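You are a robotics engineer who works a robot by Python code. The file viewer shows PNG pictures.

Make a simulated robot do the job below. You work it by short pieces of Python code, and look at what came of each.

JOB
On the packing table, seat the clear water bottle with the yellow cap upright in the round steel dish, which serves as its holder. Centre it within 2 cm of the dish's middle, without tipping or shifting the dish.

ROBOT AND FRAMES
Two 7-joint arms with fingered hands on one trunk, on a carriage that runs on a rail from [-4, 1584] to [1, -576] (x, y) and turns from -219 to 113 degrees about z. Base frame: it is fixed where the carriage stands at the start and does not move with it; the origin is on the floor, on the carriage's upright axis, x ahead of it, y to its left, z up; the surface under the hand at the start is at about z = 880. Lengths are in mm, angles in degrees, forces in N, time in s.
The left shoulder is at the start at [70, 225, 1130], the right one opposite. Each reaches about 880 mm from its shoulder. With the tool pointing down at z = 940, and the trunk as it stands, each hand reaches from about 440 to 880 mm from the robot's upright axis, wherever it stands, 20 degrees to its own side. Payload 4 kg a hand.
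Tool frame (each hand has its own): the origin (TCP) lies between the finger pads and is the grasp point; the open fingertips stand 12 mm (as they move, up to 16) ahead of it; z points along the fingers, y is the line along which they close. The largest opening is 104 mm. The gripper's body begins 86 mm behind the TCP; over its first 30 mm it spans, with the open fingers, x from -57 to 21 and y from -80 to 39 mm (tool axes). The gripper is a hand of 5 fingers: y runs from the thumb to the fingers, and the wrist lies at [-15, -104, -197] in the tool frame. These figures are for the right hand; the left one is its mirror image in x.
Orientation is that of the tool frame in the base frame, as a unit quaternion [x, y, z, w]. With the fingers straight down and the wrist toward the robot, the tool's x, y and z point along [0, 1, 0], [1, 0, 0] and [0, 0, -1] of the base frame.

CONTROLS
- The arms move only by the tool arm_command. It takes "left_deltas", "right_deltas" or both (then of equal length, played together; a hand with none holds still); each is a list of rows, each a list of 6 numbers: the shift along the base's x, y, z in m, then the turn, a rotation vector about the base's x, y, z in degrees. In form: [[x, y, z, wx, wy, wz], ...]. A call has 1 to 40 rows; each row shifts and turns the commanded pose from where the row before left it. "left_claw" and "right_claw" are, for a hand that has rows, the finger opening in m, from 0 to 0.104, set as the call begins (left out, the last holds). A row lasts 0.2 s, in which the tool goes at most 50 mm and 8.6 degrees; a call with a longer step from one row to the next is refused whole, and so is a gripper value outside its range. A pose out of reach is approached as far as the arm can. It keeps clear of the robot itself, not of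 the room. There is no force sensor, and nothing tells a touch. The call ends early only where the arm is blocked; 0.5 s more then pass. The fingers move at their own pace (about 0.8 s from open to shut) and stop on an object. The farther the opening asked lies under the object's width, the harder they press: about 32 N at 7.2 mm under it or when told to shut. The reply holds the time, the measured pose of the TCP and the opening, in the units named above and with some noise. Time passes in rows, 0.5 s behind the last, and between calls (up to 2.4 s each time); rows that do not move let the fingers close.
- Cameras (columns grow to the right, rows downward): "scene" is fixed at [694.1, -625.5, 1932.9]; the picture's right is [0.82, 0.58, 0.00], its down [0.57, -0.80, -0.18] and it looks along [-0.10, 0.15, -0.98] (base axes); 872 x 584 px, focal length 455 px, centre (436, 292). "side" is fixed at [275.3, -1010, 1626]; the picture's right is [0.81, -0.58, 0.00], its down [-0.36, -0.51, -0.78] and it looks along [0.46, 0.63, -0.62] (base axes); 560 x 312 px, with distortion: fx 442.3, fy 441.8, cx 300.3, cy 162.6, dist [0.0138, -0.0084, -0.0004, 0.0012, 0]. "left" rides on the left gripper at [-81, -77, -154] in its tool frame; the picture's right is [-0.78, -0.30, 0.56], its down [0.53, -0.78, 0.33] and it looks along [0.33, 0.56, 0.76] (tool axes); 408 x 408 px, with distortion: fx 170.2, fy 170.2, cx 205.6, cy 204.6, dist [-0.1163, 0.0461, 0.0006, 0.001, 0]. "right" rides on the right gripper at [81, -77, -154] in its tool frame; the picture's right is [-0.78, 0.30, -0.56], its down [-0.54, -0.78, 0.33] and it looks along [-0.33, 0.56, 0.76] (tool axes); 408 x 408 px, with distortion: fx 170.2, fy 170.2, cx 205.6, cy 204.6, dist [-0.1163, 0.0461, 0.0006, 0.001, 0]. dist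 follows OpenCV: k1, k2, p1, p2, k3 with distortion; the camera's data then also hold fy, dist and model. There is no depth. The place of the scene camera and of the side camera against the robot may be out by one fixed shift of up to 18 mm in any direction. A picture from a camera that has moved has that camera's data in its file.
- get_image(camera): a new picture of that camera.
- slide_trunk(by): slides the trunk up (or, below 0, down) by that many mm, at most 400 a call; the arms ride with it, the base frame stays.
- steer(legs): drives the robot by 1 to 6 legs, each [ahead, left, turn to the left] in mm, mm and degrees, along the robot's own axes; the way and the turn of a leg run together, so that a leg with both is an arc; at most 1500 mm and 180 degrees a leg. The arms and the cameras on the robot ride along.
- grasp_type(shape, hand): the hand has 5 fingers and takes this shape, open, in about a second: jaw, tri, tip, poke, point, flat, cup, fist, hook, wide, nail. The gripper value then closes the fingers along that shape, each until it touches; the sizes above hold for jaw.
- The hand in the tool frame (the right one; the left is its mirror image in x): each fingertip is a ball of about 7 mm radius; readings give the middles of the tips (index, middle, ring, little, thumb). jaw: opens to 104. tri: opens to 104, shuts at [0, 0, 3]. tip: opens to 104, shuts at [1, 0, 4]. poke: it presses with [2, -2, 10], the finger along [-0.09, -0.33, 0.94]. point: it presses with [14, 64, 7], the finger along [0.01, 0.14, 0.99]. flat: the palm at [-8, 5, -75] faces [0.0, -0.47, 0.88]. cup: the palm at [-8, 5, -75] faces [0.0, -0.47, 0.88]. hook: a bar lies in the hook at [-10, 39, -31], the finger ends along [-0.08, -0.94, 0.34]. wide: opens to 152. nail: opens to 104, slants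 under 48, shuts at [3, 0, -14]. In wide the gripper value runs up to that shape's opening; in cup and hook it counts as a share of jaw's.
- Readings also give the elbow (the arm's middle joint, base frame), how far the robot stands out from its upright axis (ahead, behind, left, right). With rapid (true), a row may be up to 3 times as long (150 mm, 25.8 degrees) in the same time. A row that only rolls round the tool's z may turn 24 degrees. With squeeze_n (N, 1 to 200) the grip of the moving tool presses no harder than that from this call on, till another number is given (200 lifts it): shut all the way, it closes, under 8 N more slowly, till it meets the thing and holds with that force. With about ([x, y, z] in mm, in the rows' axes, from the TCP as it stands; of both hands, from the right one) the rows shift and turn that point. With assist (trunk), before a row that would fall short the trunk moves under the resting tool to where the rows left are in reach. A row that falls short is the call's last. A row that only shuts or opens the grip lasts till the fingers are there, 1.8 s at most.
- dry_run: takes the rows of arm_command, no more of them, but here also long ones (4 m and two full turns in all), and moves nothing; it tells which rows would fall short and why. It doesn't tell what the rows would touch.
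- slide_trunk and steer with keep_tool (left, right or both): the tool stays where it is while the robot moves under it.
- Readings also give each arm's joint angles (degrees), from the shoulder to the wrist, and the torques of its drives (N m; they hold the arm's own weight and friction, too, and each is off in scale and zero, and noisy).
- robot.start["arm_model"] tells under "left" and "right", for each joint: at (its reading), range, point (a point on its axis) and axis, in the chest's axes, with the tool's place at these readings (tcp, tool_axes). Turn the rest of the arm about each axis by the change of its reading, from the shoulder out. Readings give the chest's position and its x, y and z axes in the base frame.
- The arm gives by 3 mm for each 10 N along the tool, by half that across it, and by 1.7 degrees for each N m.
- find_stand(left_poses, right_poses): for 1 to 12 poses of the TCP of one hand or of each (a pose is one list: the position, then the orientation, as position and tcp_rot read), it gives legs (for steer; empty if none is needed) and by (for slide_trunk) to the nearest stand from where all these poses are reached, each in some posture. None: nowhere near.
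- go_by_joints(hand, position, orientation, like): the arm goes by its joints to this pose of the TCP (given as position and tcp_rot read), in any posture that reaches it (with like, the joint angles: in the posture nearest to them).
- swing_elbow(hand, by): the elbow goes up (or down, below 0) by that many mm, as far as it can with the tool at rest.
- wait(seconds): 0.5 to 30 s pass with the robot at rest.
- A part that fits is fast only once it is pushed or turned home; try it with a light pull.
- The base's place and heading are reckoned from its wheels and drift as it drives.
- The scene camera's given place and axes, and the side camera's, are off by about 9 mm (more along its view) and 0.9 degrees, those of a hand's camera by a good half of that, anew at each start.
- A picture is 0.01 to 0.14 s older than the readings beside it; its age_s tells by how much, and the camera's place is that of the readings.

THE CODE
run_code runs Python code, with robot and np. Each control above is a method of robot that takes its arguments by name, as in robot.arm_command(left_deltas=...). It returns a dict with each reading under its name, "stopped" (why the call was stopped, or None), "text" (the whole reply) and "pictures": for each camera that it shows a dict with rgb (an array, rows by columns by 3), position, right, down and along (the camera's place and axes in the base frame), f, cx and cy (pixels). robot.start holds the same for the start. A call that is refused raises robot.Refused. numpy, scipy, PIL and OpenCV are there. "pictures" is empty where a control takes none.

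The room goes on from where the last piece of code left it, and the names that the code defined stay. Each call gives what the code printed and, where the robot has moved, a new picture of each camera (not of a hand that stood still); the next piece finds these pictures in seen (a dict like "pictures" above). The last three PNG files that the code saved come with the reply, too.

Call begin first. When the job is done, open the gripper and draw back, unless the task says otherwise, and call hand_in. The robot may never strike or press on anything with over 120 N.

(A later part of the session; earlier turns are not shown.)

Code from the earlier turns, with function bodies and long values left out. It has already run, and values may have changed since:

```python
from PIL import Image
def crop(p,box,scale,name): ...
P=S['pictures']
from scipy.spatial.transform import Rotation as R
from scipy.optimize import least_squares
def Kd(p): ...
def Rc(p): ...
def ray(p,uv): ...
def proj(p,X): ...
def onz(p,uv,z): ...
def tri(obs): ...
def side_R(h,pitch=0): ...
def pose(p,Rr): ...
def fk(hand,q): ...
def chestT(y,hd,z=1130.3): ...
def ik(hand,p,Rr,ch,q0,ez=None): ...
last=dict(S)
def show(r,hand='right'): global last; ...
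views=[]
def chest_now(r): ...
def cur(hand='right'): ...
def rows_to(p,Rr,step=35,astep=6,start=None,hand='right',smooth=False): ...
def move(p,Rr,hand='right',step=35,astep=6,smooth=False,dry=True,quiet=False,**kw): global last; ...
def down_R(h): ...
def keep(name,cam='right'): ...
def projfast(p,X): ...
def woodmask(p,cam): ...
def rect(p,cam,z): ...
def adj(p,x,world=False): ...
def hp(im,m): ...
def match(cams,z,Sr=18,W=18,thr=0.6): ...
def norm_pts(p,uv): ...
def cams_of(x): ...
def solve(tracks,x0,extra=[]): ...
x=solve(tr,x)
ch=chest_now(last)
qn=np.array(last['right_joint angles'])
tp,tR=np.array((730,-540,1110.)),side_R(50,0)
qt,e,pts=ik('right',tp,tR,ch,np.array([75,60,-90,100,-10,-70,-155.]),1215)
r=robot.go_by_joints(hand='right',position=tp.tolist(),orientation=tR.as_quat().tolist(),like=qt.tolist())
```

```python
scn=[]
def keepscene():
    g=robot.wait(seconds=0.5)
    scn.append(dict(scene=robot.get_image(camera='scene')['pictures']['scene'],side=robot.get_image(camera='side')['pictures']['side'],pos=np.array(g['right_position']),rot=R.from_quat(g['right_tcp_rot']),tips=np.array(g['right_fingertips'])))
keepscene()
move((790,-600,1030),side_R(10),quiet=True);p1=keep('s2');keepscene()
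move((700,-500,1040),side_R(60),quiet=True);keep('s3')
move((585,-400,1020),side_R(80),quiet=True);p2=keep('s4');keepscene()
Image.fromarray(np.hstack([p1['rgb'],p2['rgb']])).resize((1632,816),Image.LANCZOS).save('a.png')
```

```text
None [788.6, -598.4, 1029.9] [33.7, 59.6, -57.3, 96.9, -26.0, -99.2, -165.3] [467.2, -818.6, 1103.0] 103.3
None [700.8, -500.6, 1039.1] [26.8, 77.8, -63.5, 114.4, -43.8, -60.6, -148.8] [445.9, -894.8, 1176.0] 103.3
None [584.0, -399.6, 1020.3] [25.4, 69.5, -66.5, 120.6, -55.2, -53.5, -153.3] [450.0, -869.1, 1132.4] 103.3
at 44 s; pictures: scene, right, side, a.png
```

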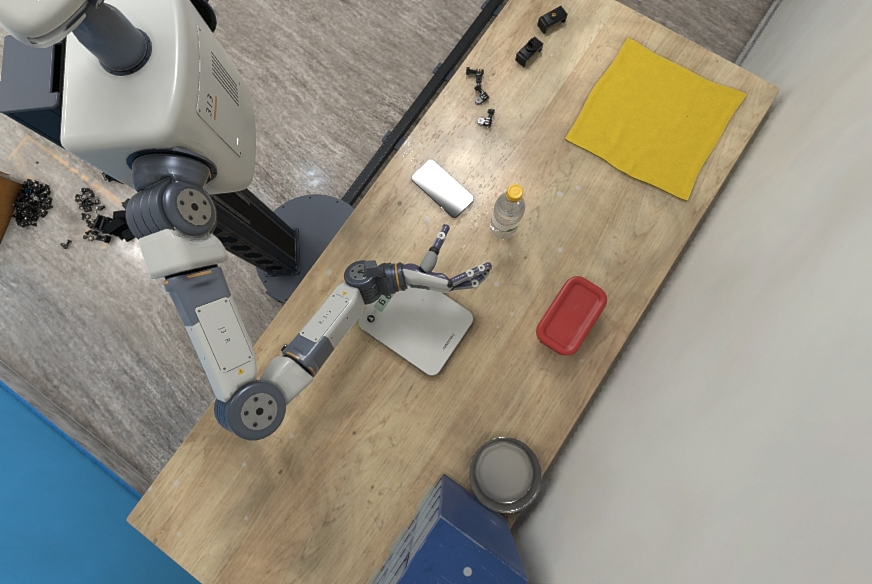

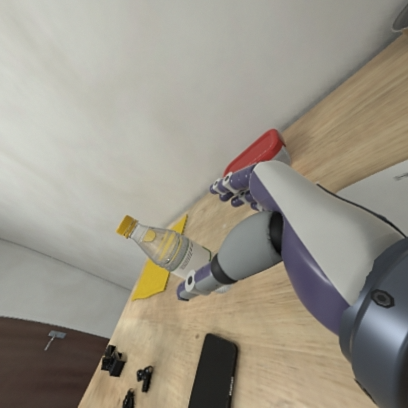

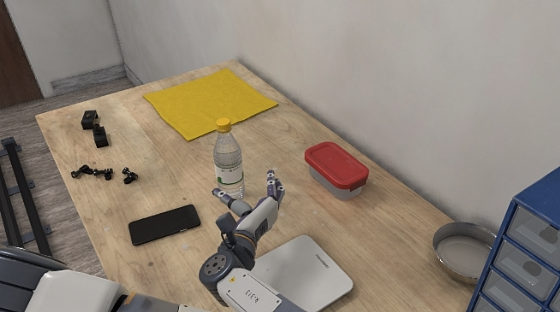

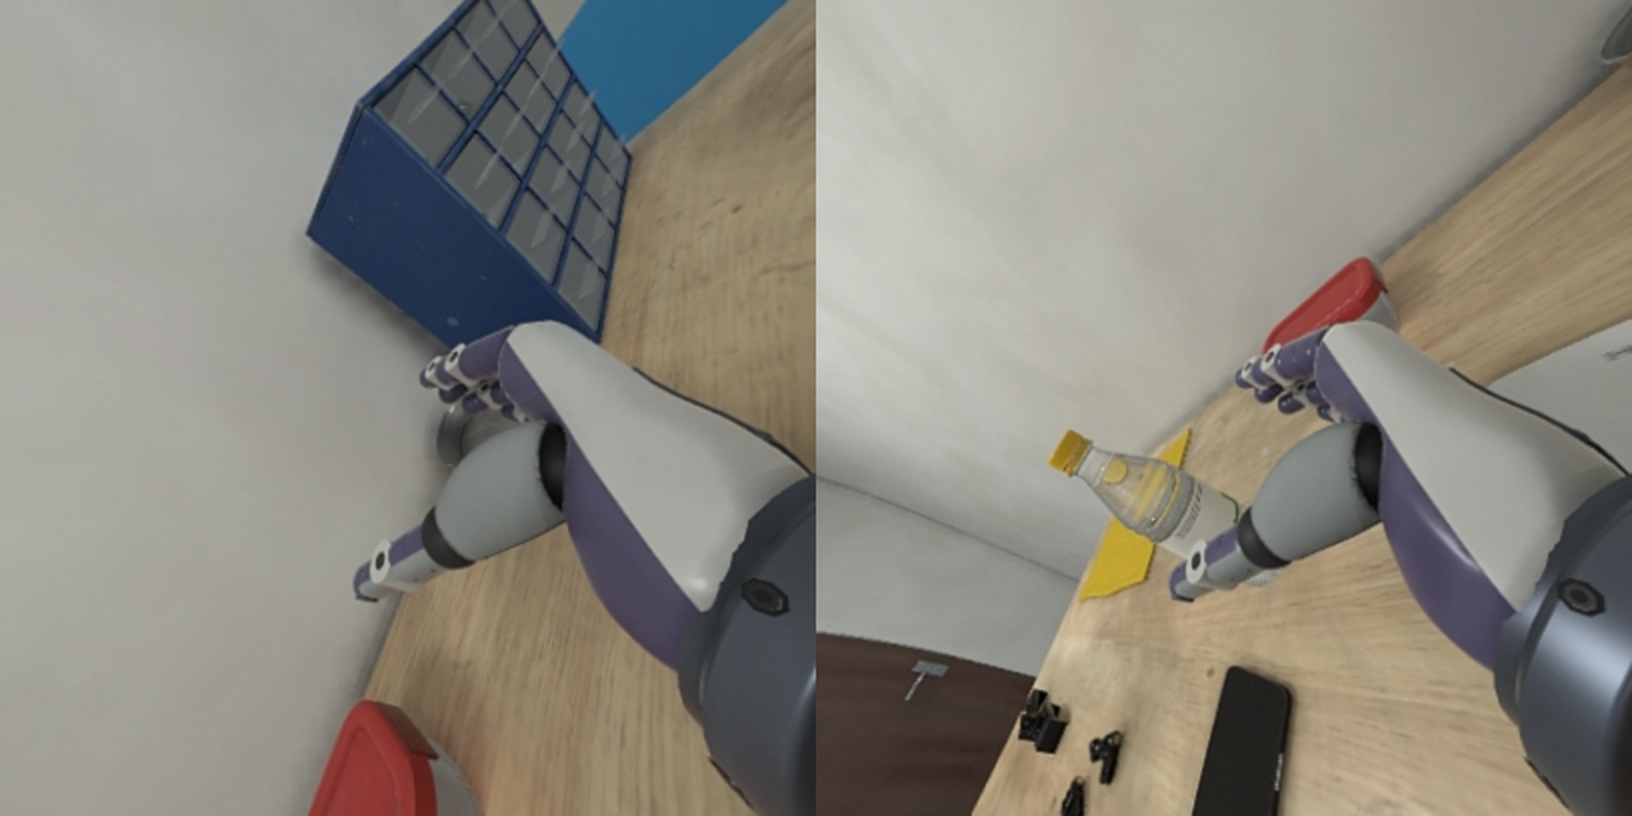

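```python
allv=[dict(name='scene',cam='scene',p=P['scene']),dict(name='side',cam='side',p=P['side'])]+[v for v in views if v['cam']=='right']
x=np.r_[x,np.zeros(19+6*(len(allv)-2)-len(x))]
tr=match(cams_of(x),880+x[18],Sr=12,thr=0.6);x=solve(tr,x);print(x[:19])
tr=match(cams_of(x),880+x[18],Sr=5,thr=0.55);x=solve(tr,x);print(x[:19]);print(x[19:].reshape(-1,6))
CS=cams_of(x);CN={v['name']:c for v,c in zip(allv,CS)}
def fix(p,cam): return adj(p,{'scene':x[0:6],'side':x[6:12],'right':x[12:18]}[cam])
from PIL import ImageDraw
def overlay(p,curves,center,half,scale,pts=[]):
    c=projfast(p,np.array(center,float)).round().astype(int)
    box=(c[0]-half,c[1]-half,c[0]+half,c[1]+half)
    im=Image.fromarray(p['rgb']).crop(box).resize((2*half*scale,)*2,Image.BICUBIC);d=ImageDraw.Draw(im)
    for cu in curves:
        uv=(projfast(p,np.array(cu,float))-box[:2]+0.5)*scale
        for u in uv: d.ellipse([u[0]-1,u[1]-1,u[0]+1,u[1]+1],fill=(255,0,0))
    for X in pts:
        u=(projfast(p,np.array(X,float))-box[:2]+0.5)*scale;d.ellipse([u[0]-3,u[1]-3,u[0]+3,u[1]+3],fill=(0,255,0))
    return np.array(im)
row1=[];row2=[]
for s in scn:
    T=s['rot'].apply(s['tips'])+s['pos']
    row1.append(overlay(fix(s['scene'],'scene'),[],s['pos'],50,5,T));row2.append(overlay(fix(s['side'],'side'),[],s['pos'],50,5,T))
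Image.fromarray(np.vstack([np.hstack(row1),np.hstack(row2)])).save('a.png')
Image.fromarray(overlay(CN['s4'],[],s['pos'],90,5,T)).save('b.png')
```

```text
v1 242 0.1
v2 203 0.13
v3 172 0.08
top0 439 0.12
v6 278 0.11
side 359 0.07
v5 156 0.09
v8 349 0.15
v7 257 0.2
v4 165 0.11
s4 77 0.3
s3 39 0.22
s2 47 0.19
s1 54 0.16
[ 7.07  3.    6.49  0.41  1.83 -1.1  11.88 10.68  0.16 -0.23  0.14  0.39 -1.12  5.71  9.91  0.47 -0.4   0.03  0.44]
v1 236 0.11
v2 199 0.13
v3 173 0.09
v5 164 0.1
top0 431 0.12
v6 278 0.11
side 348 0.07
s4 145 0.2
v8 348 0.14
v7 258 0.18
v4 171 0.12
s3 91 0.15
s2 51 0.09
s1 93 0.13
[ 7.37  3.23  6.67  0.4   1.85 -1.12 11.51 10.66  0.31 -0.23  0.12  0.39 -1.04  5.63 10.06  0.49 -0.4   0.03  0.46]
[[ 0.05  0.16  0.04  0.06 -0.02  0.03]
 [ 0.18 -0.18 -0.32  0.01 -0.03 -0.04]
 [ 0.12  0.55 -0.13  0.13 -0.05 -0.02]
 [-0.19 -0.47 -0.07 -0.09  0.03  0.  ]
 [-0.06  0.11 -1.21 -0.04  0.07 -0.05]
 [ 0.06 -0.16  0.04 -0.06  0.01 -0.02]
 [-0.08 -0.18  0.91 -0.12 -0.02  0.07]
 [-0.38  0.05  0.18 -0.    0.04  0.03]
 [ 0.05  0.65 -0.41  0.07  0.   -0.02]
 [-0.15 -0.14 -0.07  0.07  0.06  0.02]
 [ 0.49 -0.37  0.19 -0.07 -0.06  0.02]
 [-0.27 -0.02  0.25  0.01  0.02 -0.02]
 [ 0.17  0.15  0.87  0.04 -0.08  0.01]]
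at 44 s; pictures: a.png, b.png
```

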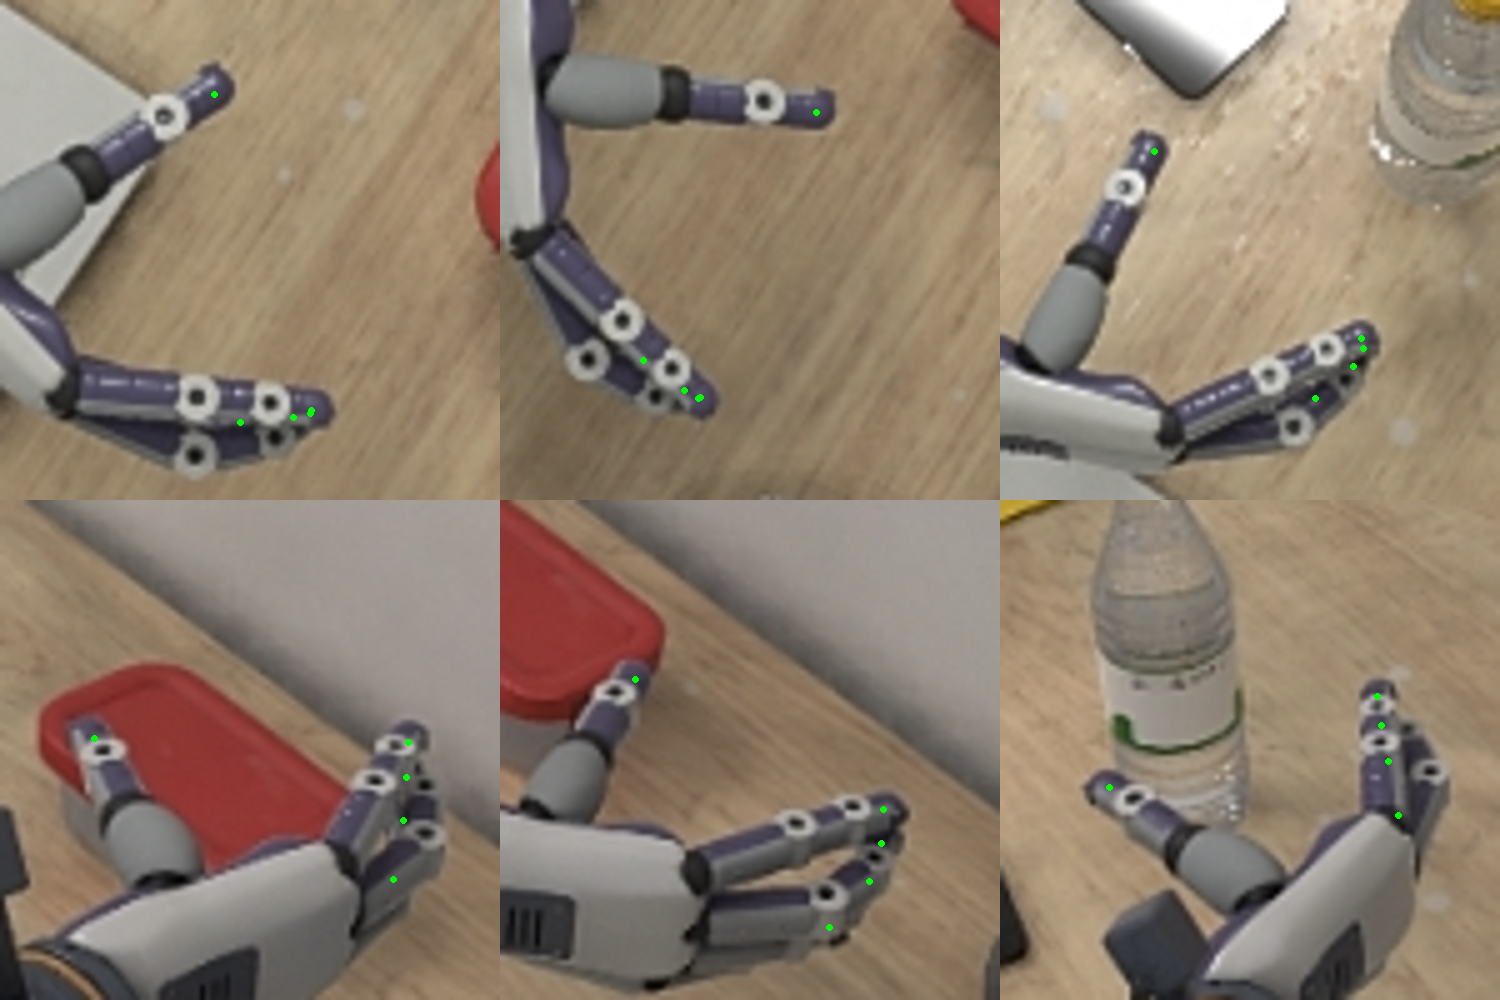

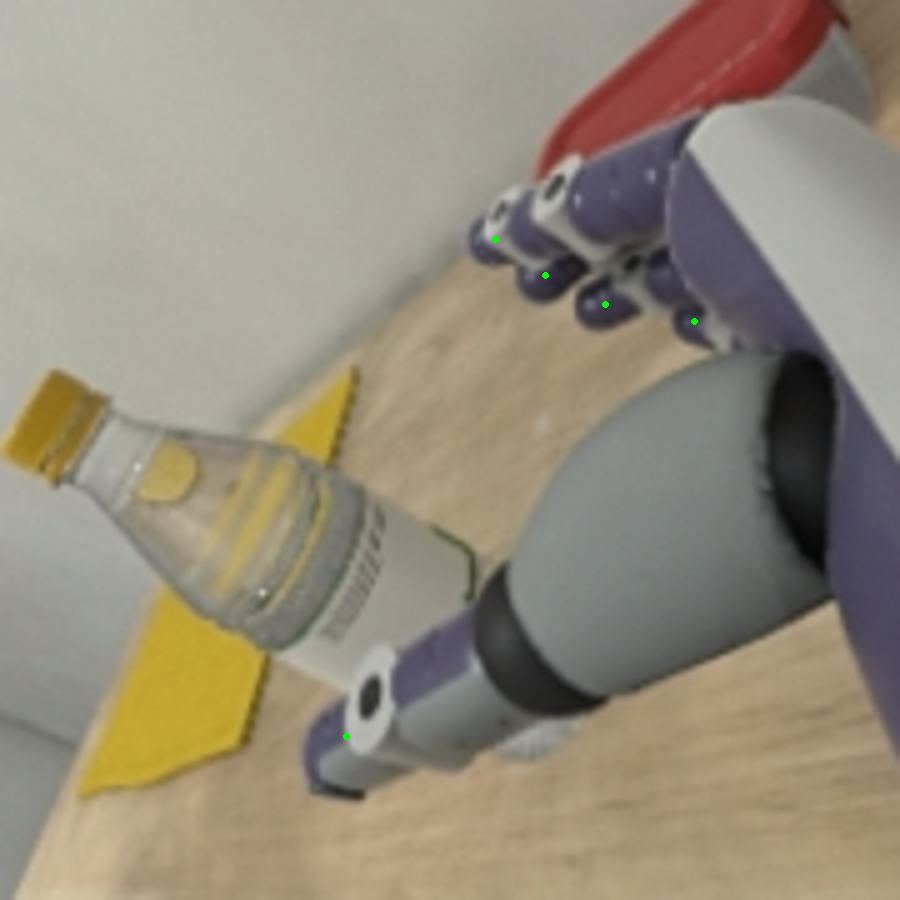

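```python
def circ(c,r,n=60,ax=None):
    a=np.linspace(0,2*np.pi,n,endpoint=False);L=np.c_[r*np.cos(a),r*np.sin(a),0*a]
    if ax is not None: L=ax.apply(L)
    return L+np.array(c,float)
print('cap',tri([(CN['scene'],(460+442/8-.5,160+248/8-.5)),(CN['side'],(180+130/3-.5,90+95/3-.5)),(CN['v7'],((1141-816)/2-.5,106/2-.5))]))
# dish rim points (outer edge)
rimobs={'scene':[(400+u/5-.5,410+v/5-.5) for u,v in((510,133),(348,315),(708,340),(545,517),(400,188),(640,183),(655,470),(395,450))],
 'side':[(180+u/3-.5,90+v/3-.5) for u,v in((757,455),(840,396),(790,408),(900,404),(940,425),(790,522),(850,558))],
 'v5':[(u/3-.5,v/3-.5) for u,v in((451,432),(520,371),(470,385),(600,400),(650,495),(555,564),(490,523),(635,548))],
 'v3':[(u/2-.5,v/2-.5) for u,v in((359,360),(400,315),(435,328),(420,433),(375,400))],
 'v7':[((u-816)/2-.5,v/2-.5) for u,v in((1365,645),(1418,740),(1402,680))],
 'v2':[((u-816)/2-.5,v/2-.5) for u,v in((1127,340),(1165,306),(1215,360),(1185,394))]}
def f(y):
    e=[]
    for n,l in rimobs.items():
        C=projfast(CN[n],circ(y[:3],y[3],1500))
        e+=[np.linalg.norm(C-np.array(u),axis=1).min() for u in l]
    return e
s=least_squares(f,[915,-720,925,76],diff_step=1e-4);print(s.x,np.round(s.fun,1));dish=s.x
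print('cab foot',[onz(CN[n],uv,880.5) for n,uv in(('scene',(400+219/5-.5,410+320/5-.5)),('v5',(647/3-.5,626/3-.5)),('v1',(388/2-.5,451/2-.5)),('v4',((1268-816)/2-.5,428/2-.5)))])
print('cab top front',tri([(CN['scene'],(440.5,516.5)),(CN['side'],(180+1001/3-.5,90+325/3-.5)),(CN['s2'],(360/2-.5,105/2-.5))]))
print('cab top back',tri([(CN['v5'],(1003/3-.5,42/3-.5)),(CN['v2'],((1317-816)/2-.5,208/2-.5)),(CN['s2'],(306/2-.5,234/2-.5)),(CN['s1'],(250,47))]))
print('table back edge',[onz(CN['v5'],uv,880.5) for uv in((0,95),(148,131))])
tiles=[overlay(CN[n],[circ(dish[:3],dish[3]),circ([dish[0],dish[1],882],62,30)],dish[:3],50,5,[[dish[0],dish[1],882]]) for n in('scene','side','v5','v3','s1','v7')]
Image.fromarray(np.vstack([np.hstack(tiles[:3]),np.hstack(tiles[3:])])).save('a.png')
```

```text
cap (array([ 608.5, -273. , 1095.4]), [np.float64(0.5), np.float64(1.1), np.float64(0.7)])
[ 910.57 -735.95  922.25   75.42] [0.9 0.4 0.4 0.3 0.1 0.2 0.2 0.5 0.5 0.2 0.3 0.8 0.6 0.5 0.3 0.7 0.5 0.3 1.4 0.2 0.6 0.4 0.1 0.6 0.2 0.6 0.9 0.5 0.1 0.5 2.1 0.1 0.7 0.4 0.6]
cab foot [array([ 808.34, -815.46,  880.5 ]), array([ 808.48, -814.24,  880.5 ]), array([ 811.08, -816.98,  880.5 ]), array([ 810.39, -815.06,  880.5 ])]
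cab top front (array([ 809.4, -815.2, 1176.5]), [np.float64(0.5), np.float64(0.3), np.float64(0.5)])
cab top back (array([ 963.1, -813.3, 1178.3]), [np.float64(1.1), np.float64(1.5), np.float64(0.4), np.float64(1.7)])
table back edge [array([ 983.3 , -472.09,  880.5 ]), array([ 984.94, -678.24,  880.5 ])]
at 44 s; pictures: a.png
```

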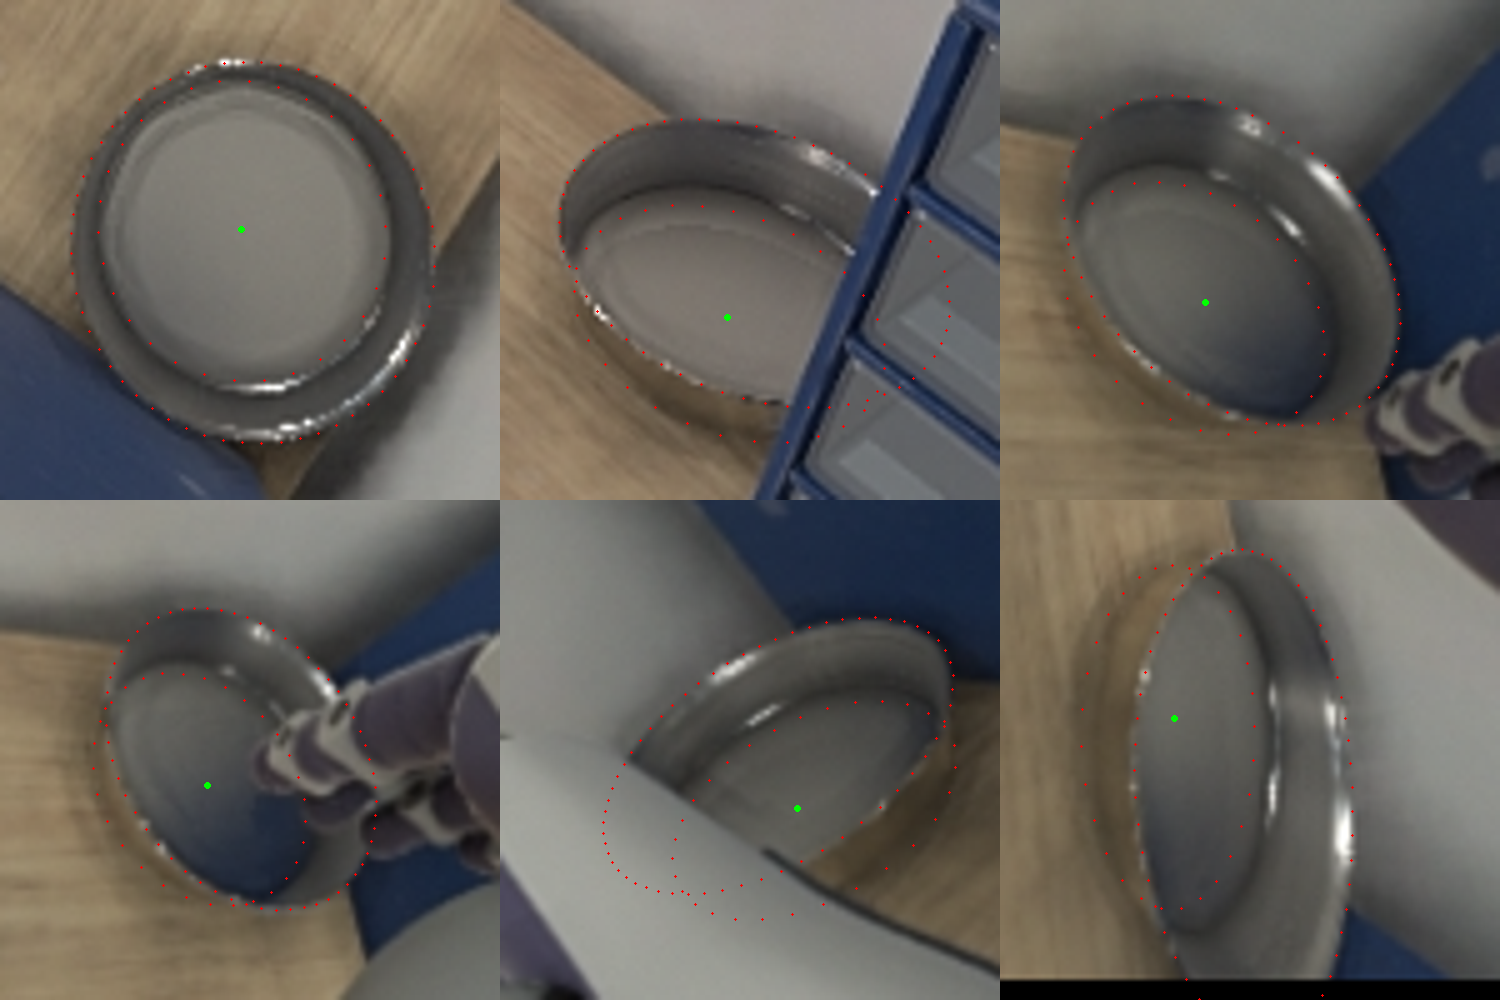

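```python
bot=np.array([608.5,-273.0])
prof=[(0,24),(10,29),(30,30),(50,30),(70,30),(90,30),(110,30.5),(130,31),(150,27),(170,20),(190,14),(198,15),(215,15)]
def sil(p,b,ax=None):
    # silhouette points of bottle with base centre b
    a=np.array([0,0,1.]) if ax is None else ax
    v=np.array(b)+100*a-p['position'];s=np.cross(v,a);s/=np.linalg.norm(s)
    return [np.array(b)+a*h+k*r*s for h,r in prof for k in(-1,1)]
b3=np.r_[bot,880.5]
tiles=[overlay(CN[n],[circ(np.r_[bot,1095.5],15,20),circ(np.r_[bot,886],28,30)],np.r_[bot,zc],hf,360//hf,sil(CN[n],b3)) for n,hf,zc in(('side',60,990),('v7',72,1010),('v6',90,1010),('s4',72,1000))]
Image.fromarray(np.vstack([np.hstack(tiles[:2]),np.hstack(tiles[2:])])).save('a.png')
```

```text
at 44 s; pictures: a.png
```

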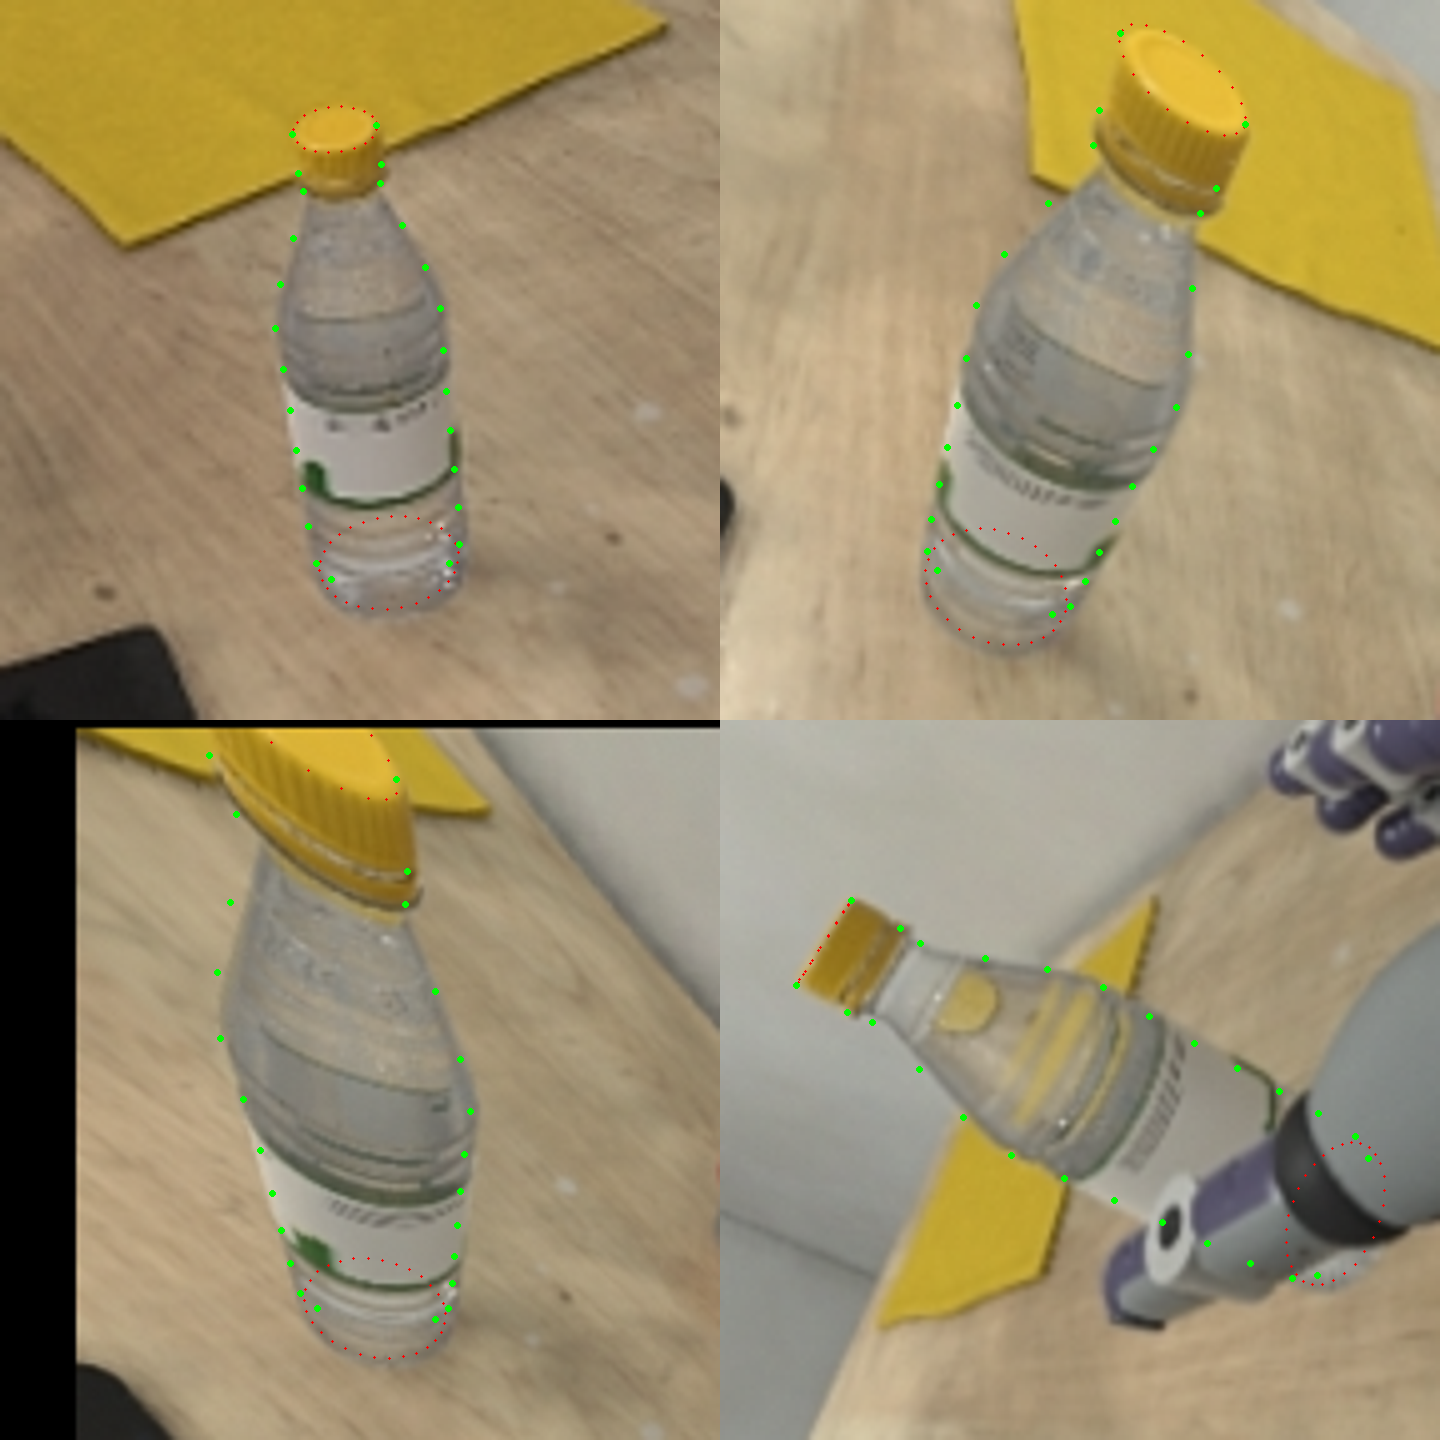

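```python
bot=np.array([609.5,-273.8]);ZG=996.5
Rg=side_R(80);zt=Rg.apply([0,0,1]);G=np.r_[bot,ZG]+4*zt
Rp=side_R(-7);zp=Rp.apply([0,0,1]);D=np.r_[dish[:2],ZG+2]+4*zp
way=[(G-70*zt,Rg),(G,Rg),(G+[0,0,80],Rg),(np.array([760,-520,1076.]),side_R(35)),(np.array([870,-690,1076.]),Rp),(D+[0,0,78],Rp),(D,Rp),(D-120*zp+[0,0,10],Rp)]
rows=[];st=cur()
for w in way:
    rows+=rows_to(*w,step=60,astep=12,start=st);st=w
print(len(rows),robot.dry_run(right_deltas=rows)['text'])
move(G-70*zt,Rg,step=20,smooth=True)
```

```text
22 every row is in reach
right fingertips at the last pose, as now bent (base frame): [[793.0, -780.0, 1015.0], [794.0, -781.0, 998.0], [790.0, -781.0, 981.0], [771.0, -776.0, 966.0], [806.0, -664.0, 1009.0]]
t 45.4 stopped None
  right_position [600.1, -340.2, 996.4]
  right_tcp_rot [0.54, 0.455, 0.542, -0.455]
  right_grip_width 103.3
  right_joint angles [31.3, 58.2, -68.6, 110.7, -52.9, -51.4, -157.7]
  right_joint torques [15.38, 7.77, 8.64, 3.91, -0.74, -0.39, -0.12]
  right_elbow [458.9, -815.5, 1088.5]
  robot x, y, heading [-0.8, -545.4, 39.7]
  chest position [1.5, -542.6, 1250.3]
at 45 s; pictures: scene, right, side
```

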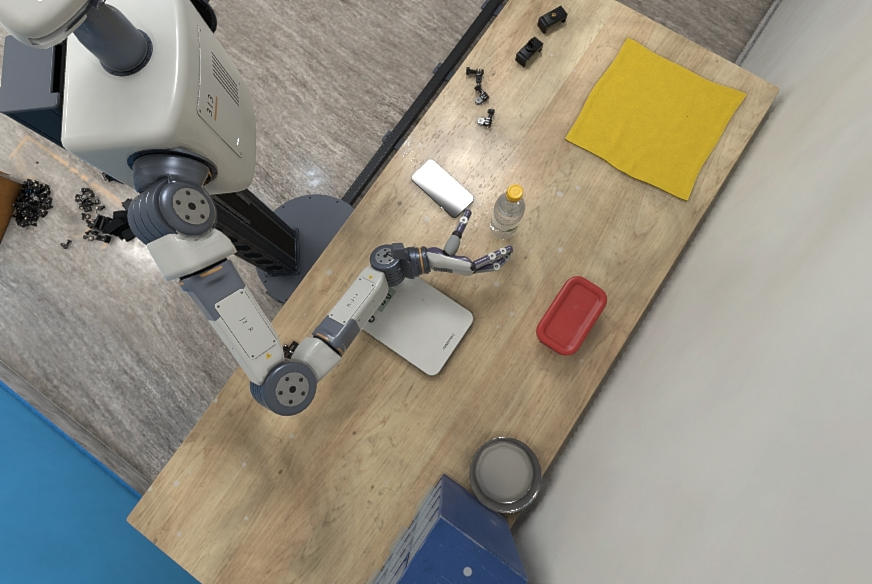

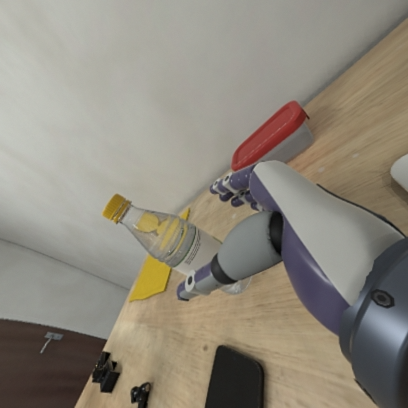

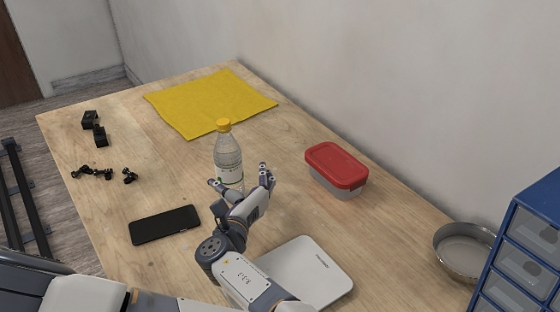

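```python
prof=[(0,26),(10,31),(30,32),(50,32),(70,32),(90,32),(110,32),(130,31.5),(150,26),(170,19),(190,14),(198,15),(215,15)]
move(G,Rg,step=12,smooth=True)
r=robot.arm_command(right_deltas=[[0]*6]*3,right_claw=0.080);show(r);print(r['right_fingertips'])
def look(b,ax=None,name='a.png',extra=[]):
    out=[];pics={}
    a=np.array([0,0,1.]) if ax is None else ax
    for cam,hf,sc_ in(('scene',48,8),('side',64,6),('right',128,3)):
        p=fix(robot.get_image(camera=cam)['pictures'][cam],cam);pics[cam]=p
        out.append(overlay(p,[circ(np.array(b)+215*a,15,20),circ(np.array(b)+5*a,29,30)]+extra,np.array(b)+120*a,hf,sc_,sil(p,b,a)))
    Image.fromarray(np.hstack(out)).save(name);return pics
pre=look(np.r_[bot,880.5])
```

```text
t 47.5 stopped None
  right_position [609.1, -270.4, 996.5]
  right_tcp_rot [0.541, 0.456, 0.542, -0.455]
  right_grip_width 103.3
  right_joint angles [36.9, 47.2, -68.8, 102.3, -48.1, -50.0, -164.4]
  right_joint torques [18.33, 5.41, 8.72, 4.14, -0.7, -0.42, -0.14]
  right_elbow [467.7, -757.3, 1058.0]
  robot x, y, heading [-0.8, -545.4, 39.7]
  chest position [1.5, -542.5, 1250.3]
t 49.1 stopped None
  right_position [609.2, -270.7, 996.6]
  right_tcp_rot [0.541, 0.455, 0.542, -0.455]
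  right_grip_width 80.3
  right_joint angles [36.9, 47.2, -68.8, 102.4, -48.1, -50.0, -164.4]
  right_joint torques [18.11, 5.49, 8.95, 4.63, -0.77, -0.32, -0.1]
  right_elbow [467.7, -757.3, 1058.0]
  robot x, y, heading [-0.8, -545.4, 39.7]
  chest position [1.5, -542.6, 1250.3]
[[5.4, 47.0, 4.5], [-11.4, 47.8, 3.7], [-26.9, 47.7, 0.3], [-43.6, 49.2, -15.3], [-0.5, -46.9, 2.9]]
at 49 s; pictures: scene, right, side
```

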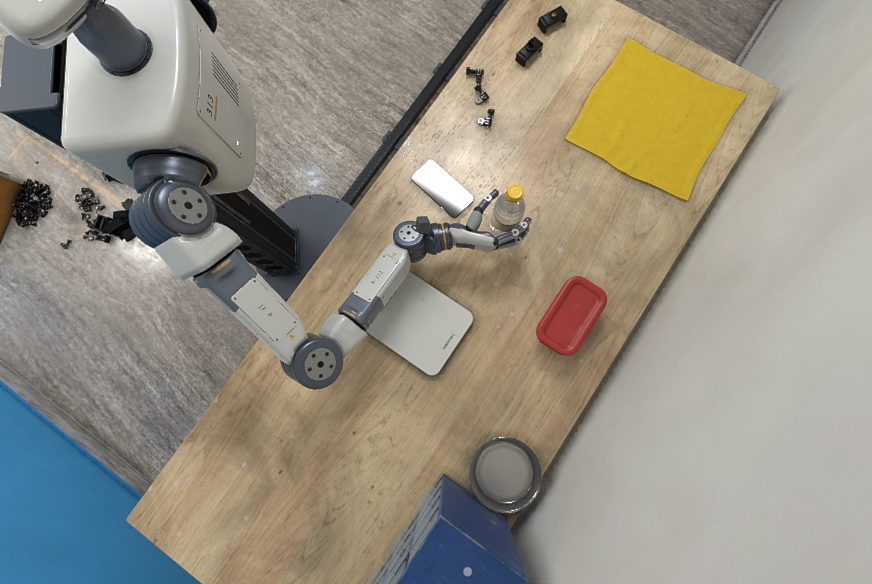

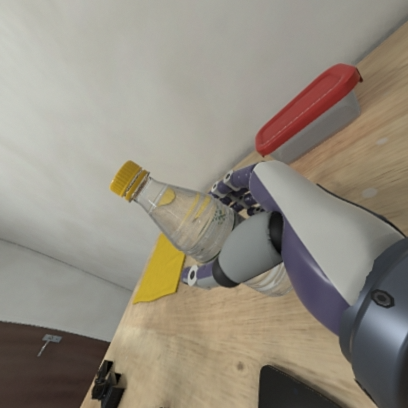

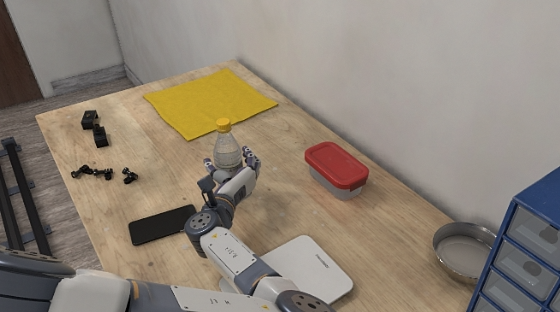

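View /workdir/runs/start0/a.png

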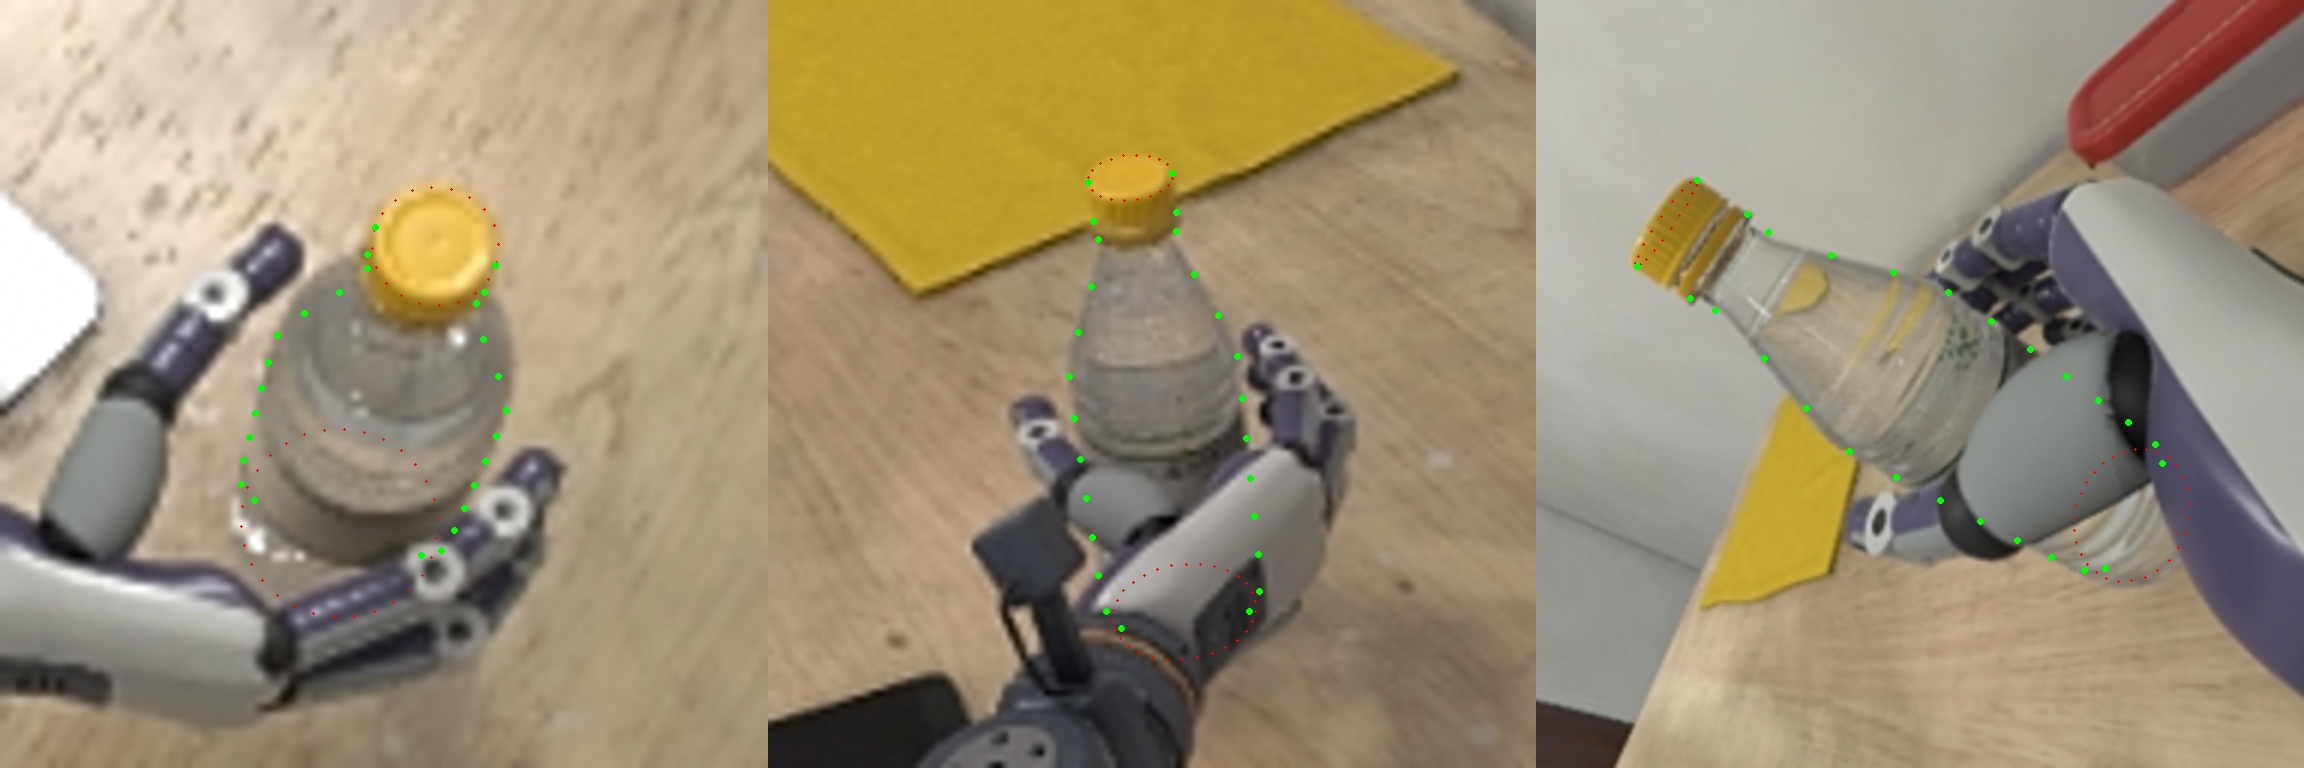

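```python
def look(b,ax=None,name='a.png',extra=[]):
    out=[];pics={}
    a=np.array([0,0,1.]) if ax is None else ax
    for cam,hf,sc_ in(('scene',44,6),('side',66,4),('right',132,2)):
        p=fix(robot.get_image(camera=cam)['pictures'][cam],cam);pics[cam]=p
        out.append(overlay(p,[circ(np.array(b)+215*a,15,20),circ(np.array(b)+5*a,29,30)]+extra,np.array(b)+120*a,hf,sc_,sil(p,b,a)))
    Image.fromarray(np.hstack(out)).save(name);return pics
r=robot.arm_command(right_deltas=[[0]*6]*2,right_claw=0.070,squeeze_n=6);print(r['right_grip_width'],r['right_fingertips'])
r=robot.arm_command(right_deltas=[[0]*6]*4,right_claw=0.0,squeeze_n=6);print(r['right_grip_width'],r['right_fingertips'])
r=robot.arm_command(right_deltas=[[0]*6]*4,right_claw=0.0,squeeze_n=22);show(r);print(r['right_fingertips'])
g1=look(np.r_[bot,880.5])
```

```text
71.2 [[6.5, 42.4, 3.8], [-10.6, 42.3, 3.8], [-26.5, 43.1, -0.1], [-42.5, 43.4, -13.1], [0.8, -44.6, 3.0]]
55.7 [[5.5, 35.3, 4.5], [-11.7, 35.1, 4.4], [-26.8, 36.0, -0.4], [-43.3, 35.0, -11.4], [-0.1, -37.9, 2.9]]
t 52.9 stopped None
  right_position [609.2, -268.2, 997.5]
  right_tcp_rot [0.54, 0.456, 0.542, -0.454]
  right_grip_width 51.8
  right_joint angles [37.0, 47.1, -68.8, 102.2, -48.4, -49.9, -164.4]
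  right_joint torques [16.93, 5.36, 8.45, 4.35, -0.72, -0.18, 0.01]
  right_elbow [469.2, -755.6, 1060.6]
  robot x, y, heading [-0.8, -545.4, 39.7]
  chest position [1.7, -542.5, 1250.3]
[[6.3, 34.0, 4.1], [-11.1, 34.0, 4.5], [-28.0, 35.0, -0.1], [-43.1, 33.6, -12.5], [0.4, -35.5, 2.6]]
at 53 s; pictures: scene, right, side, a.png
```

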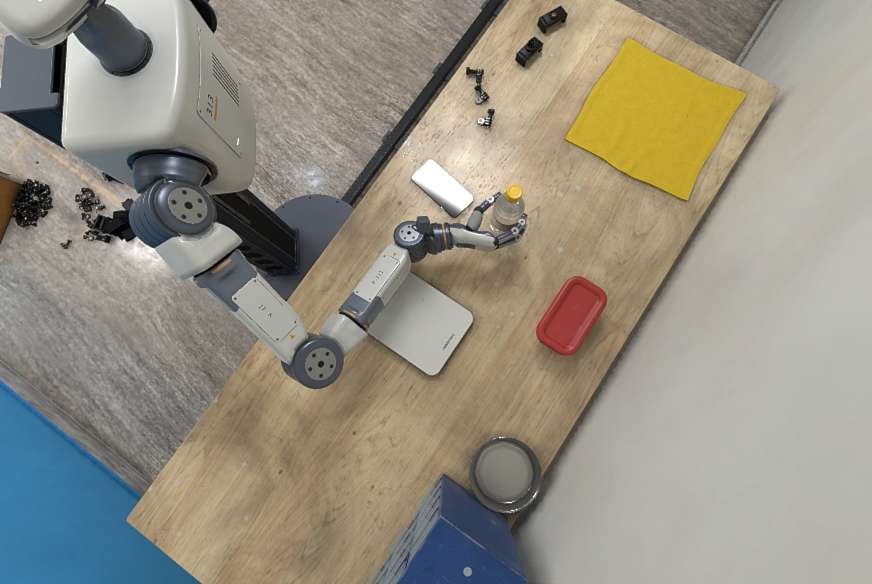

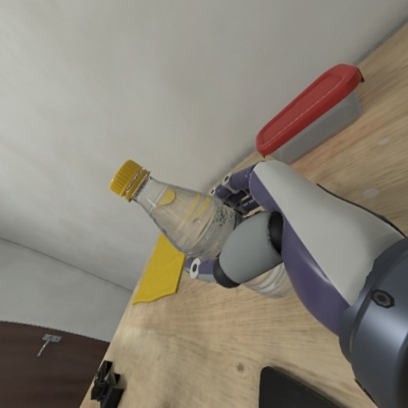

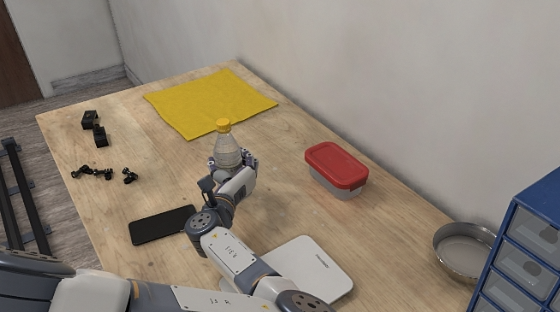

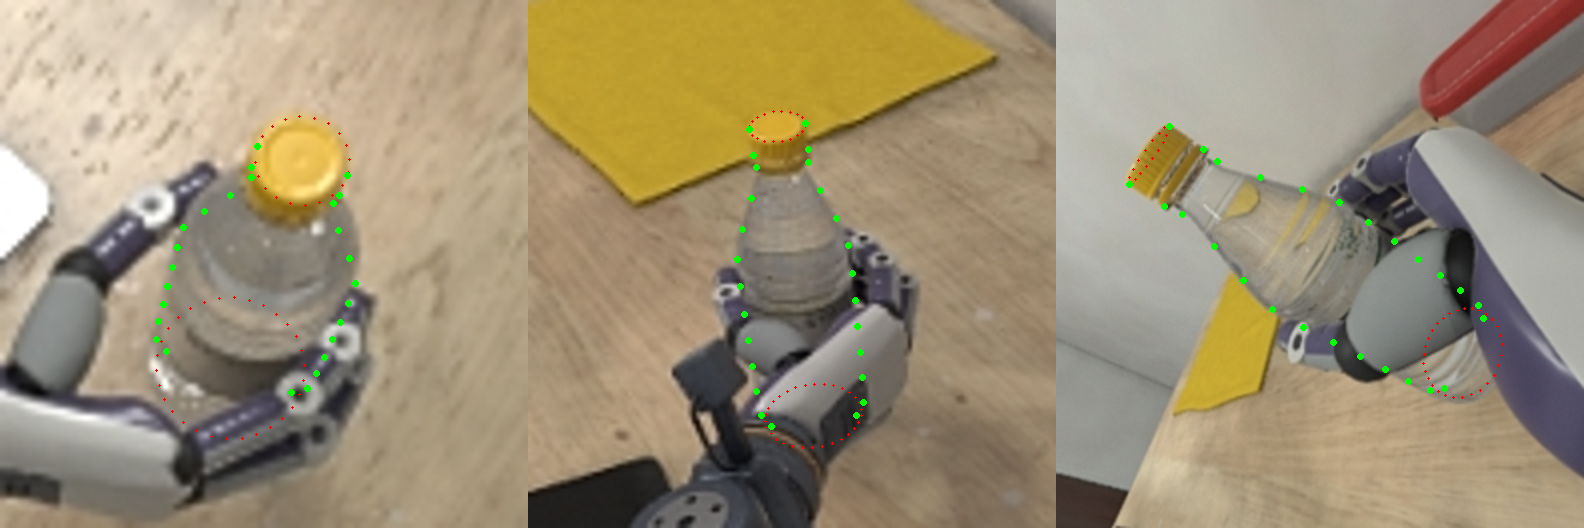

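```python
p0,R0=cur();Pg=p0.copy();Rg0=R0
b_tool=R0.inv().apply(np.r_[bot,880.5]-p0);a_tool=R0.inv().apply([0,0,1.]);print(b_tool,a_tool)
def held():
    p,Rr=cur();return p+Rr.apply(b_tool),Rr.apply(a_tool)
move(p0+[0,0,20],Rg,step=6,smooth=True)
r=robot.wait(seconds=1);show(r);print(r['right_fingertips'])
g2=look(*held());print(held())
```

```text
[-117.      0.79   -5.51] [1. 0. 0.]
t 55.0 stopped None
  right_position [609.0, -268.3, 1016.0]
  right_tcp_rot [0.546, 0.454, 0.54, -0.452]
  right_grip_width 46.8
  right_joint angles [38.5, 48.3, -68.4, 105.3, -43.4, -51.1, -168.3]
  right_joint torques [21.47, 5.81, 12.13, 5.89, -1.33, -0.51, 0.07]
  right_elbow [474.3, -758.5, 1066.6]
  robot x, y, heading [-0.8, -545.4, 39.7]
  chest position [3.0, -543.6, 1250.7]
t 56.0 stopped None
  right_position [609.0, -268.4, 1015.8]
  right_tcp_rot [0.546, 0.454, 0.54, -0.452]
  right_grip_width 46.8
  right_joint angles [38.5, 48.3, -68.4, 105.3, -43.4, -51.1, -168.3]
  right_joint torques [22.37, 5.24, 12.12, 5.66, -1.29, -0.5, -0.01]
  right_elbow [474.3, -758.5, 1066.6]
  robot x, y, heading [-0.8, -545.4, 39.7]
  chest position [3.0, -543.6, 1250.7]
[[5.8, 31.2, 4.3], [-10.2, 30.8, 4.1], [-26.8, 32.6, 0.3], [-42.3, 33.1, -12.5], [-0.6, -33.6, 3.7]]
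(array([ 608.24, -274.85,  898.85]), array([0.01, 0.01, 1.  ]))
at 56 s; pictures: scene, right, side, a.png
```

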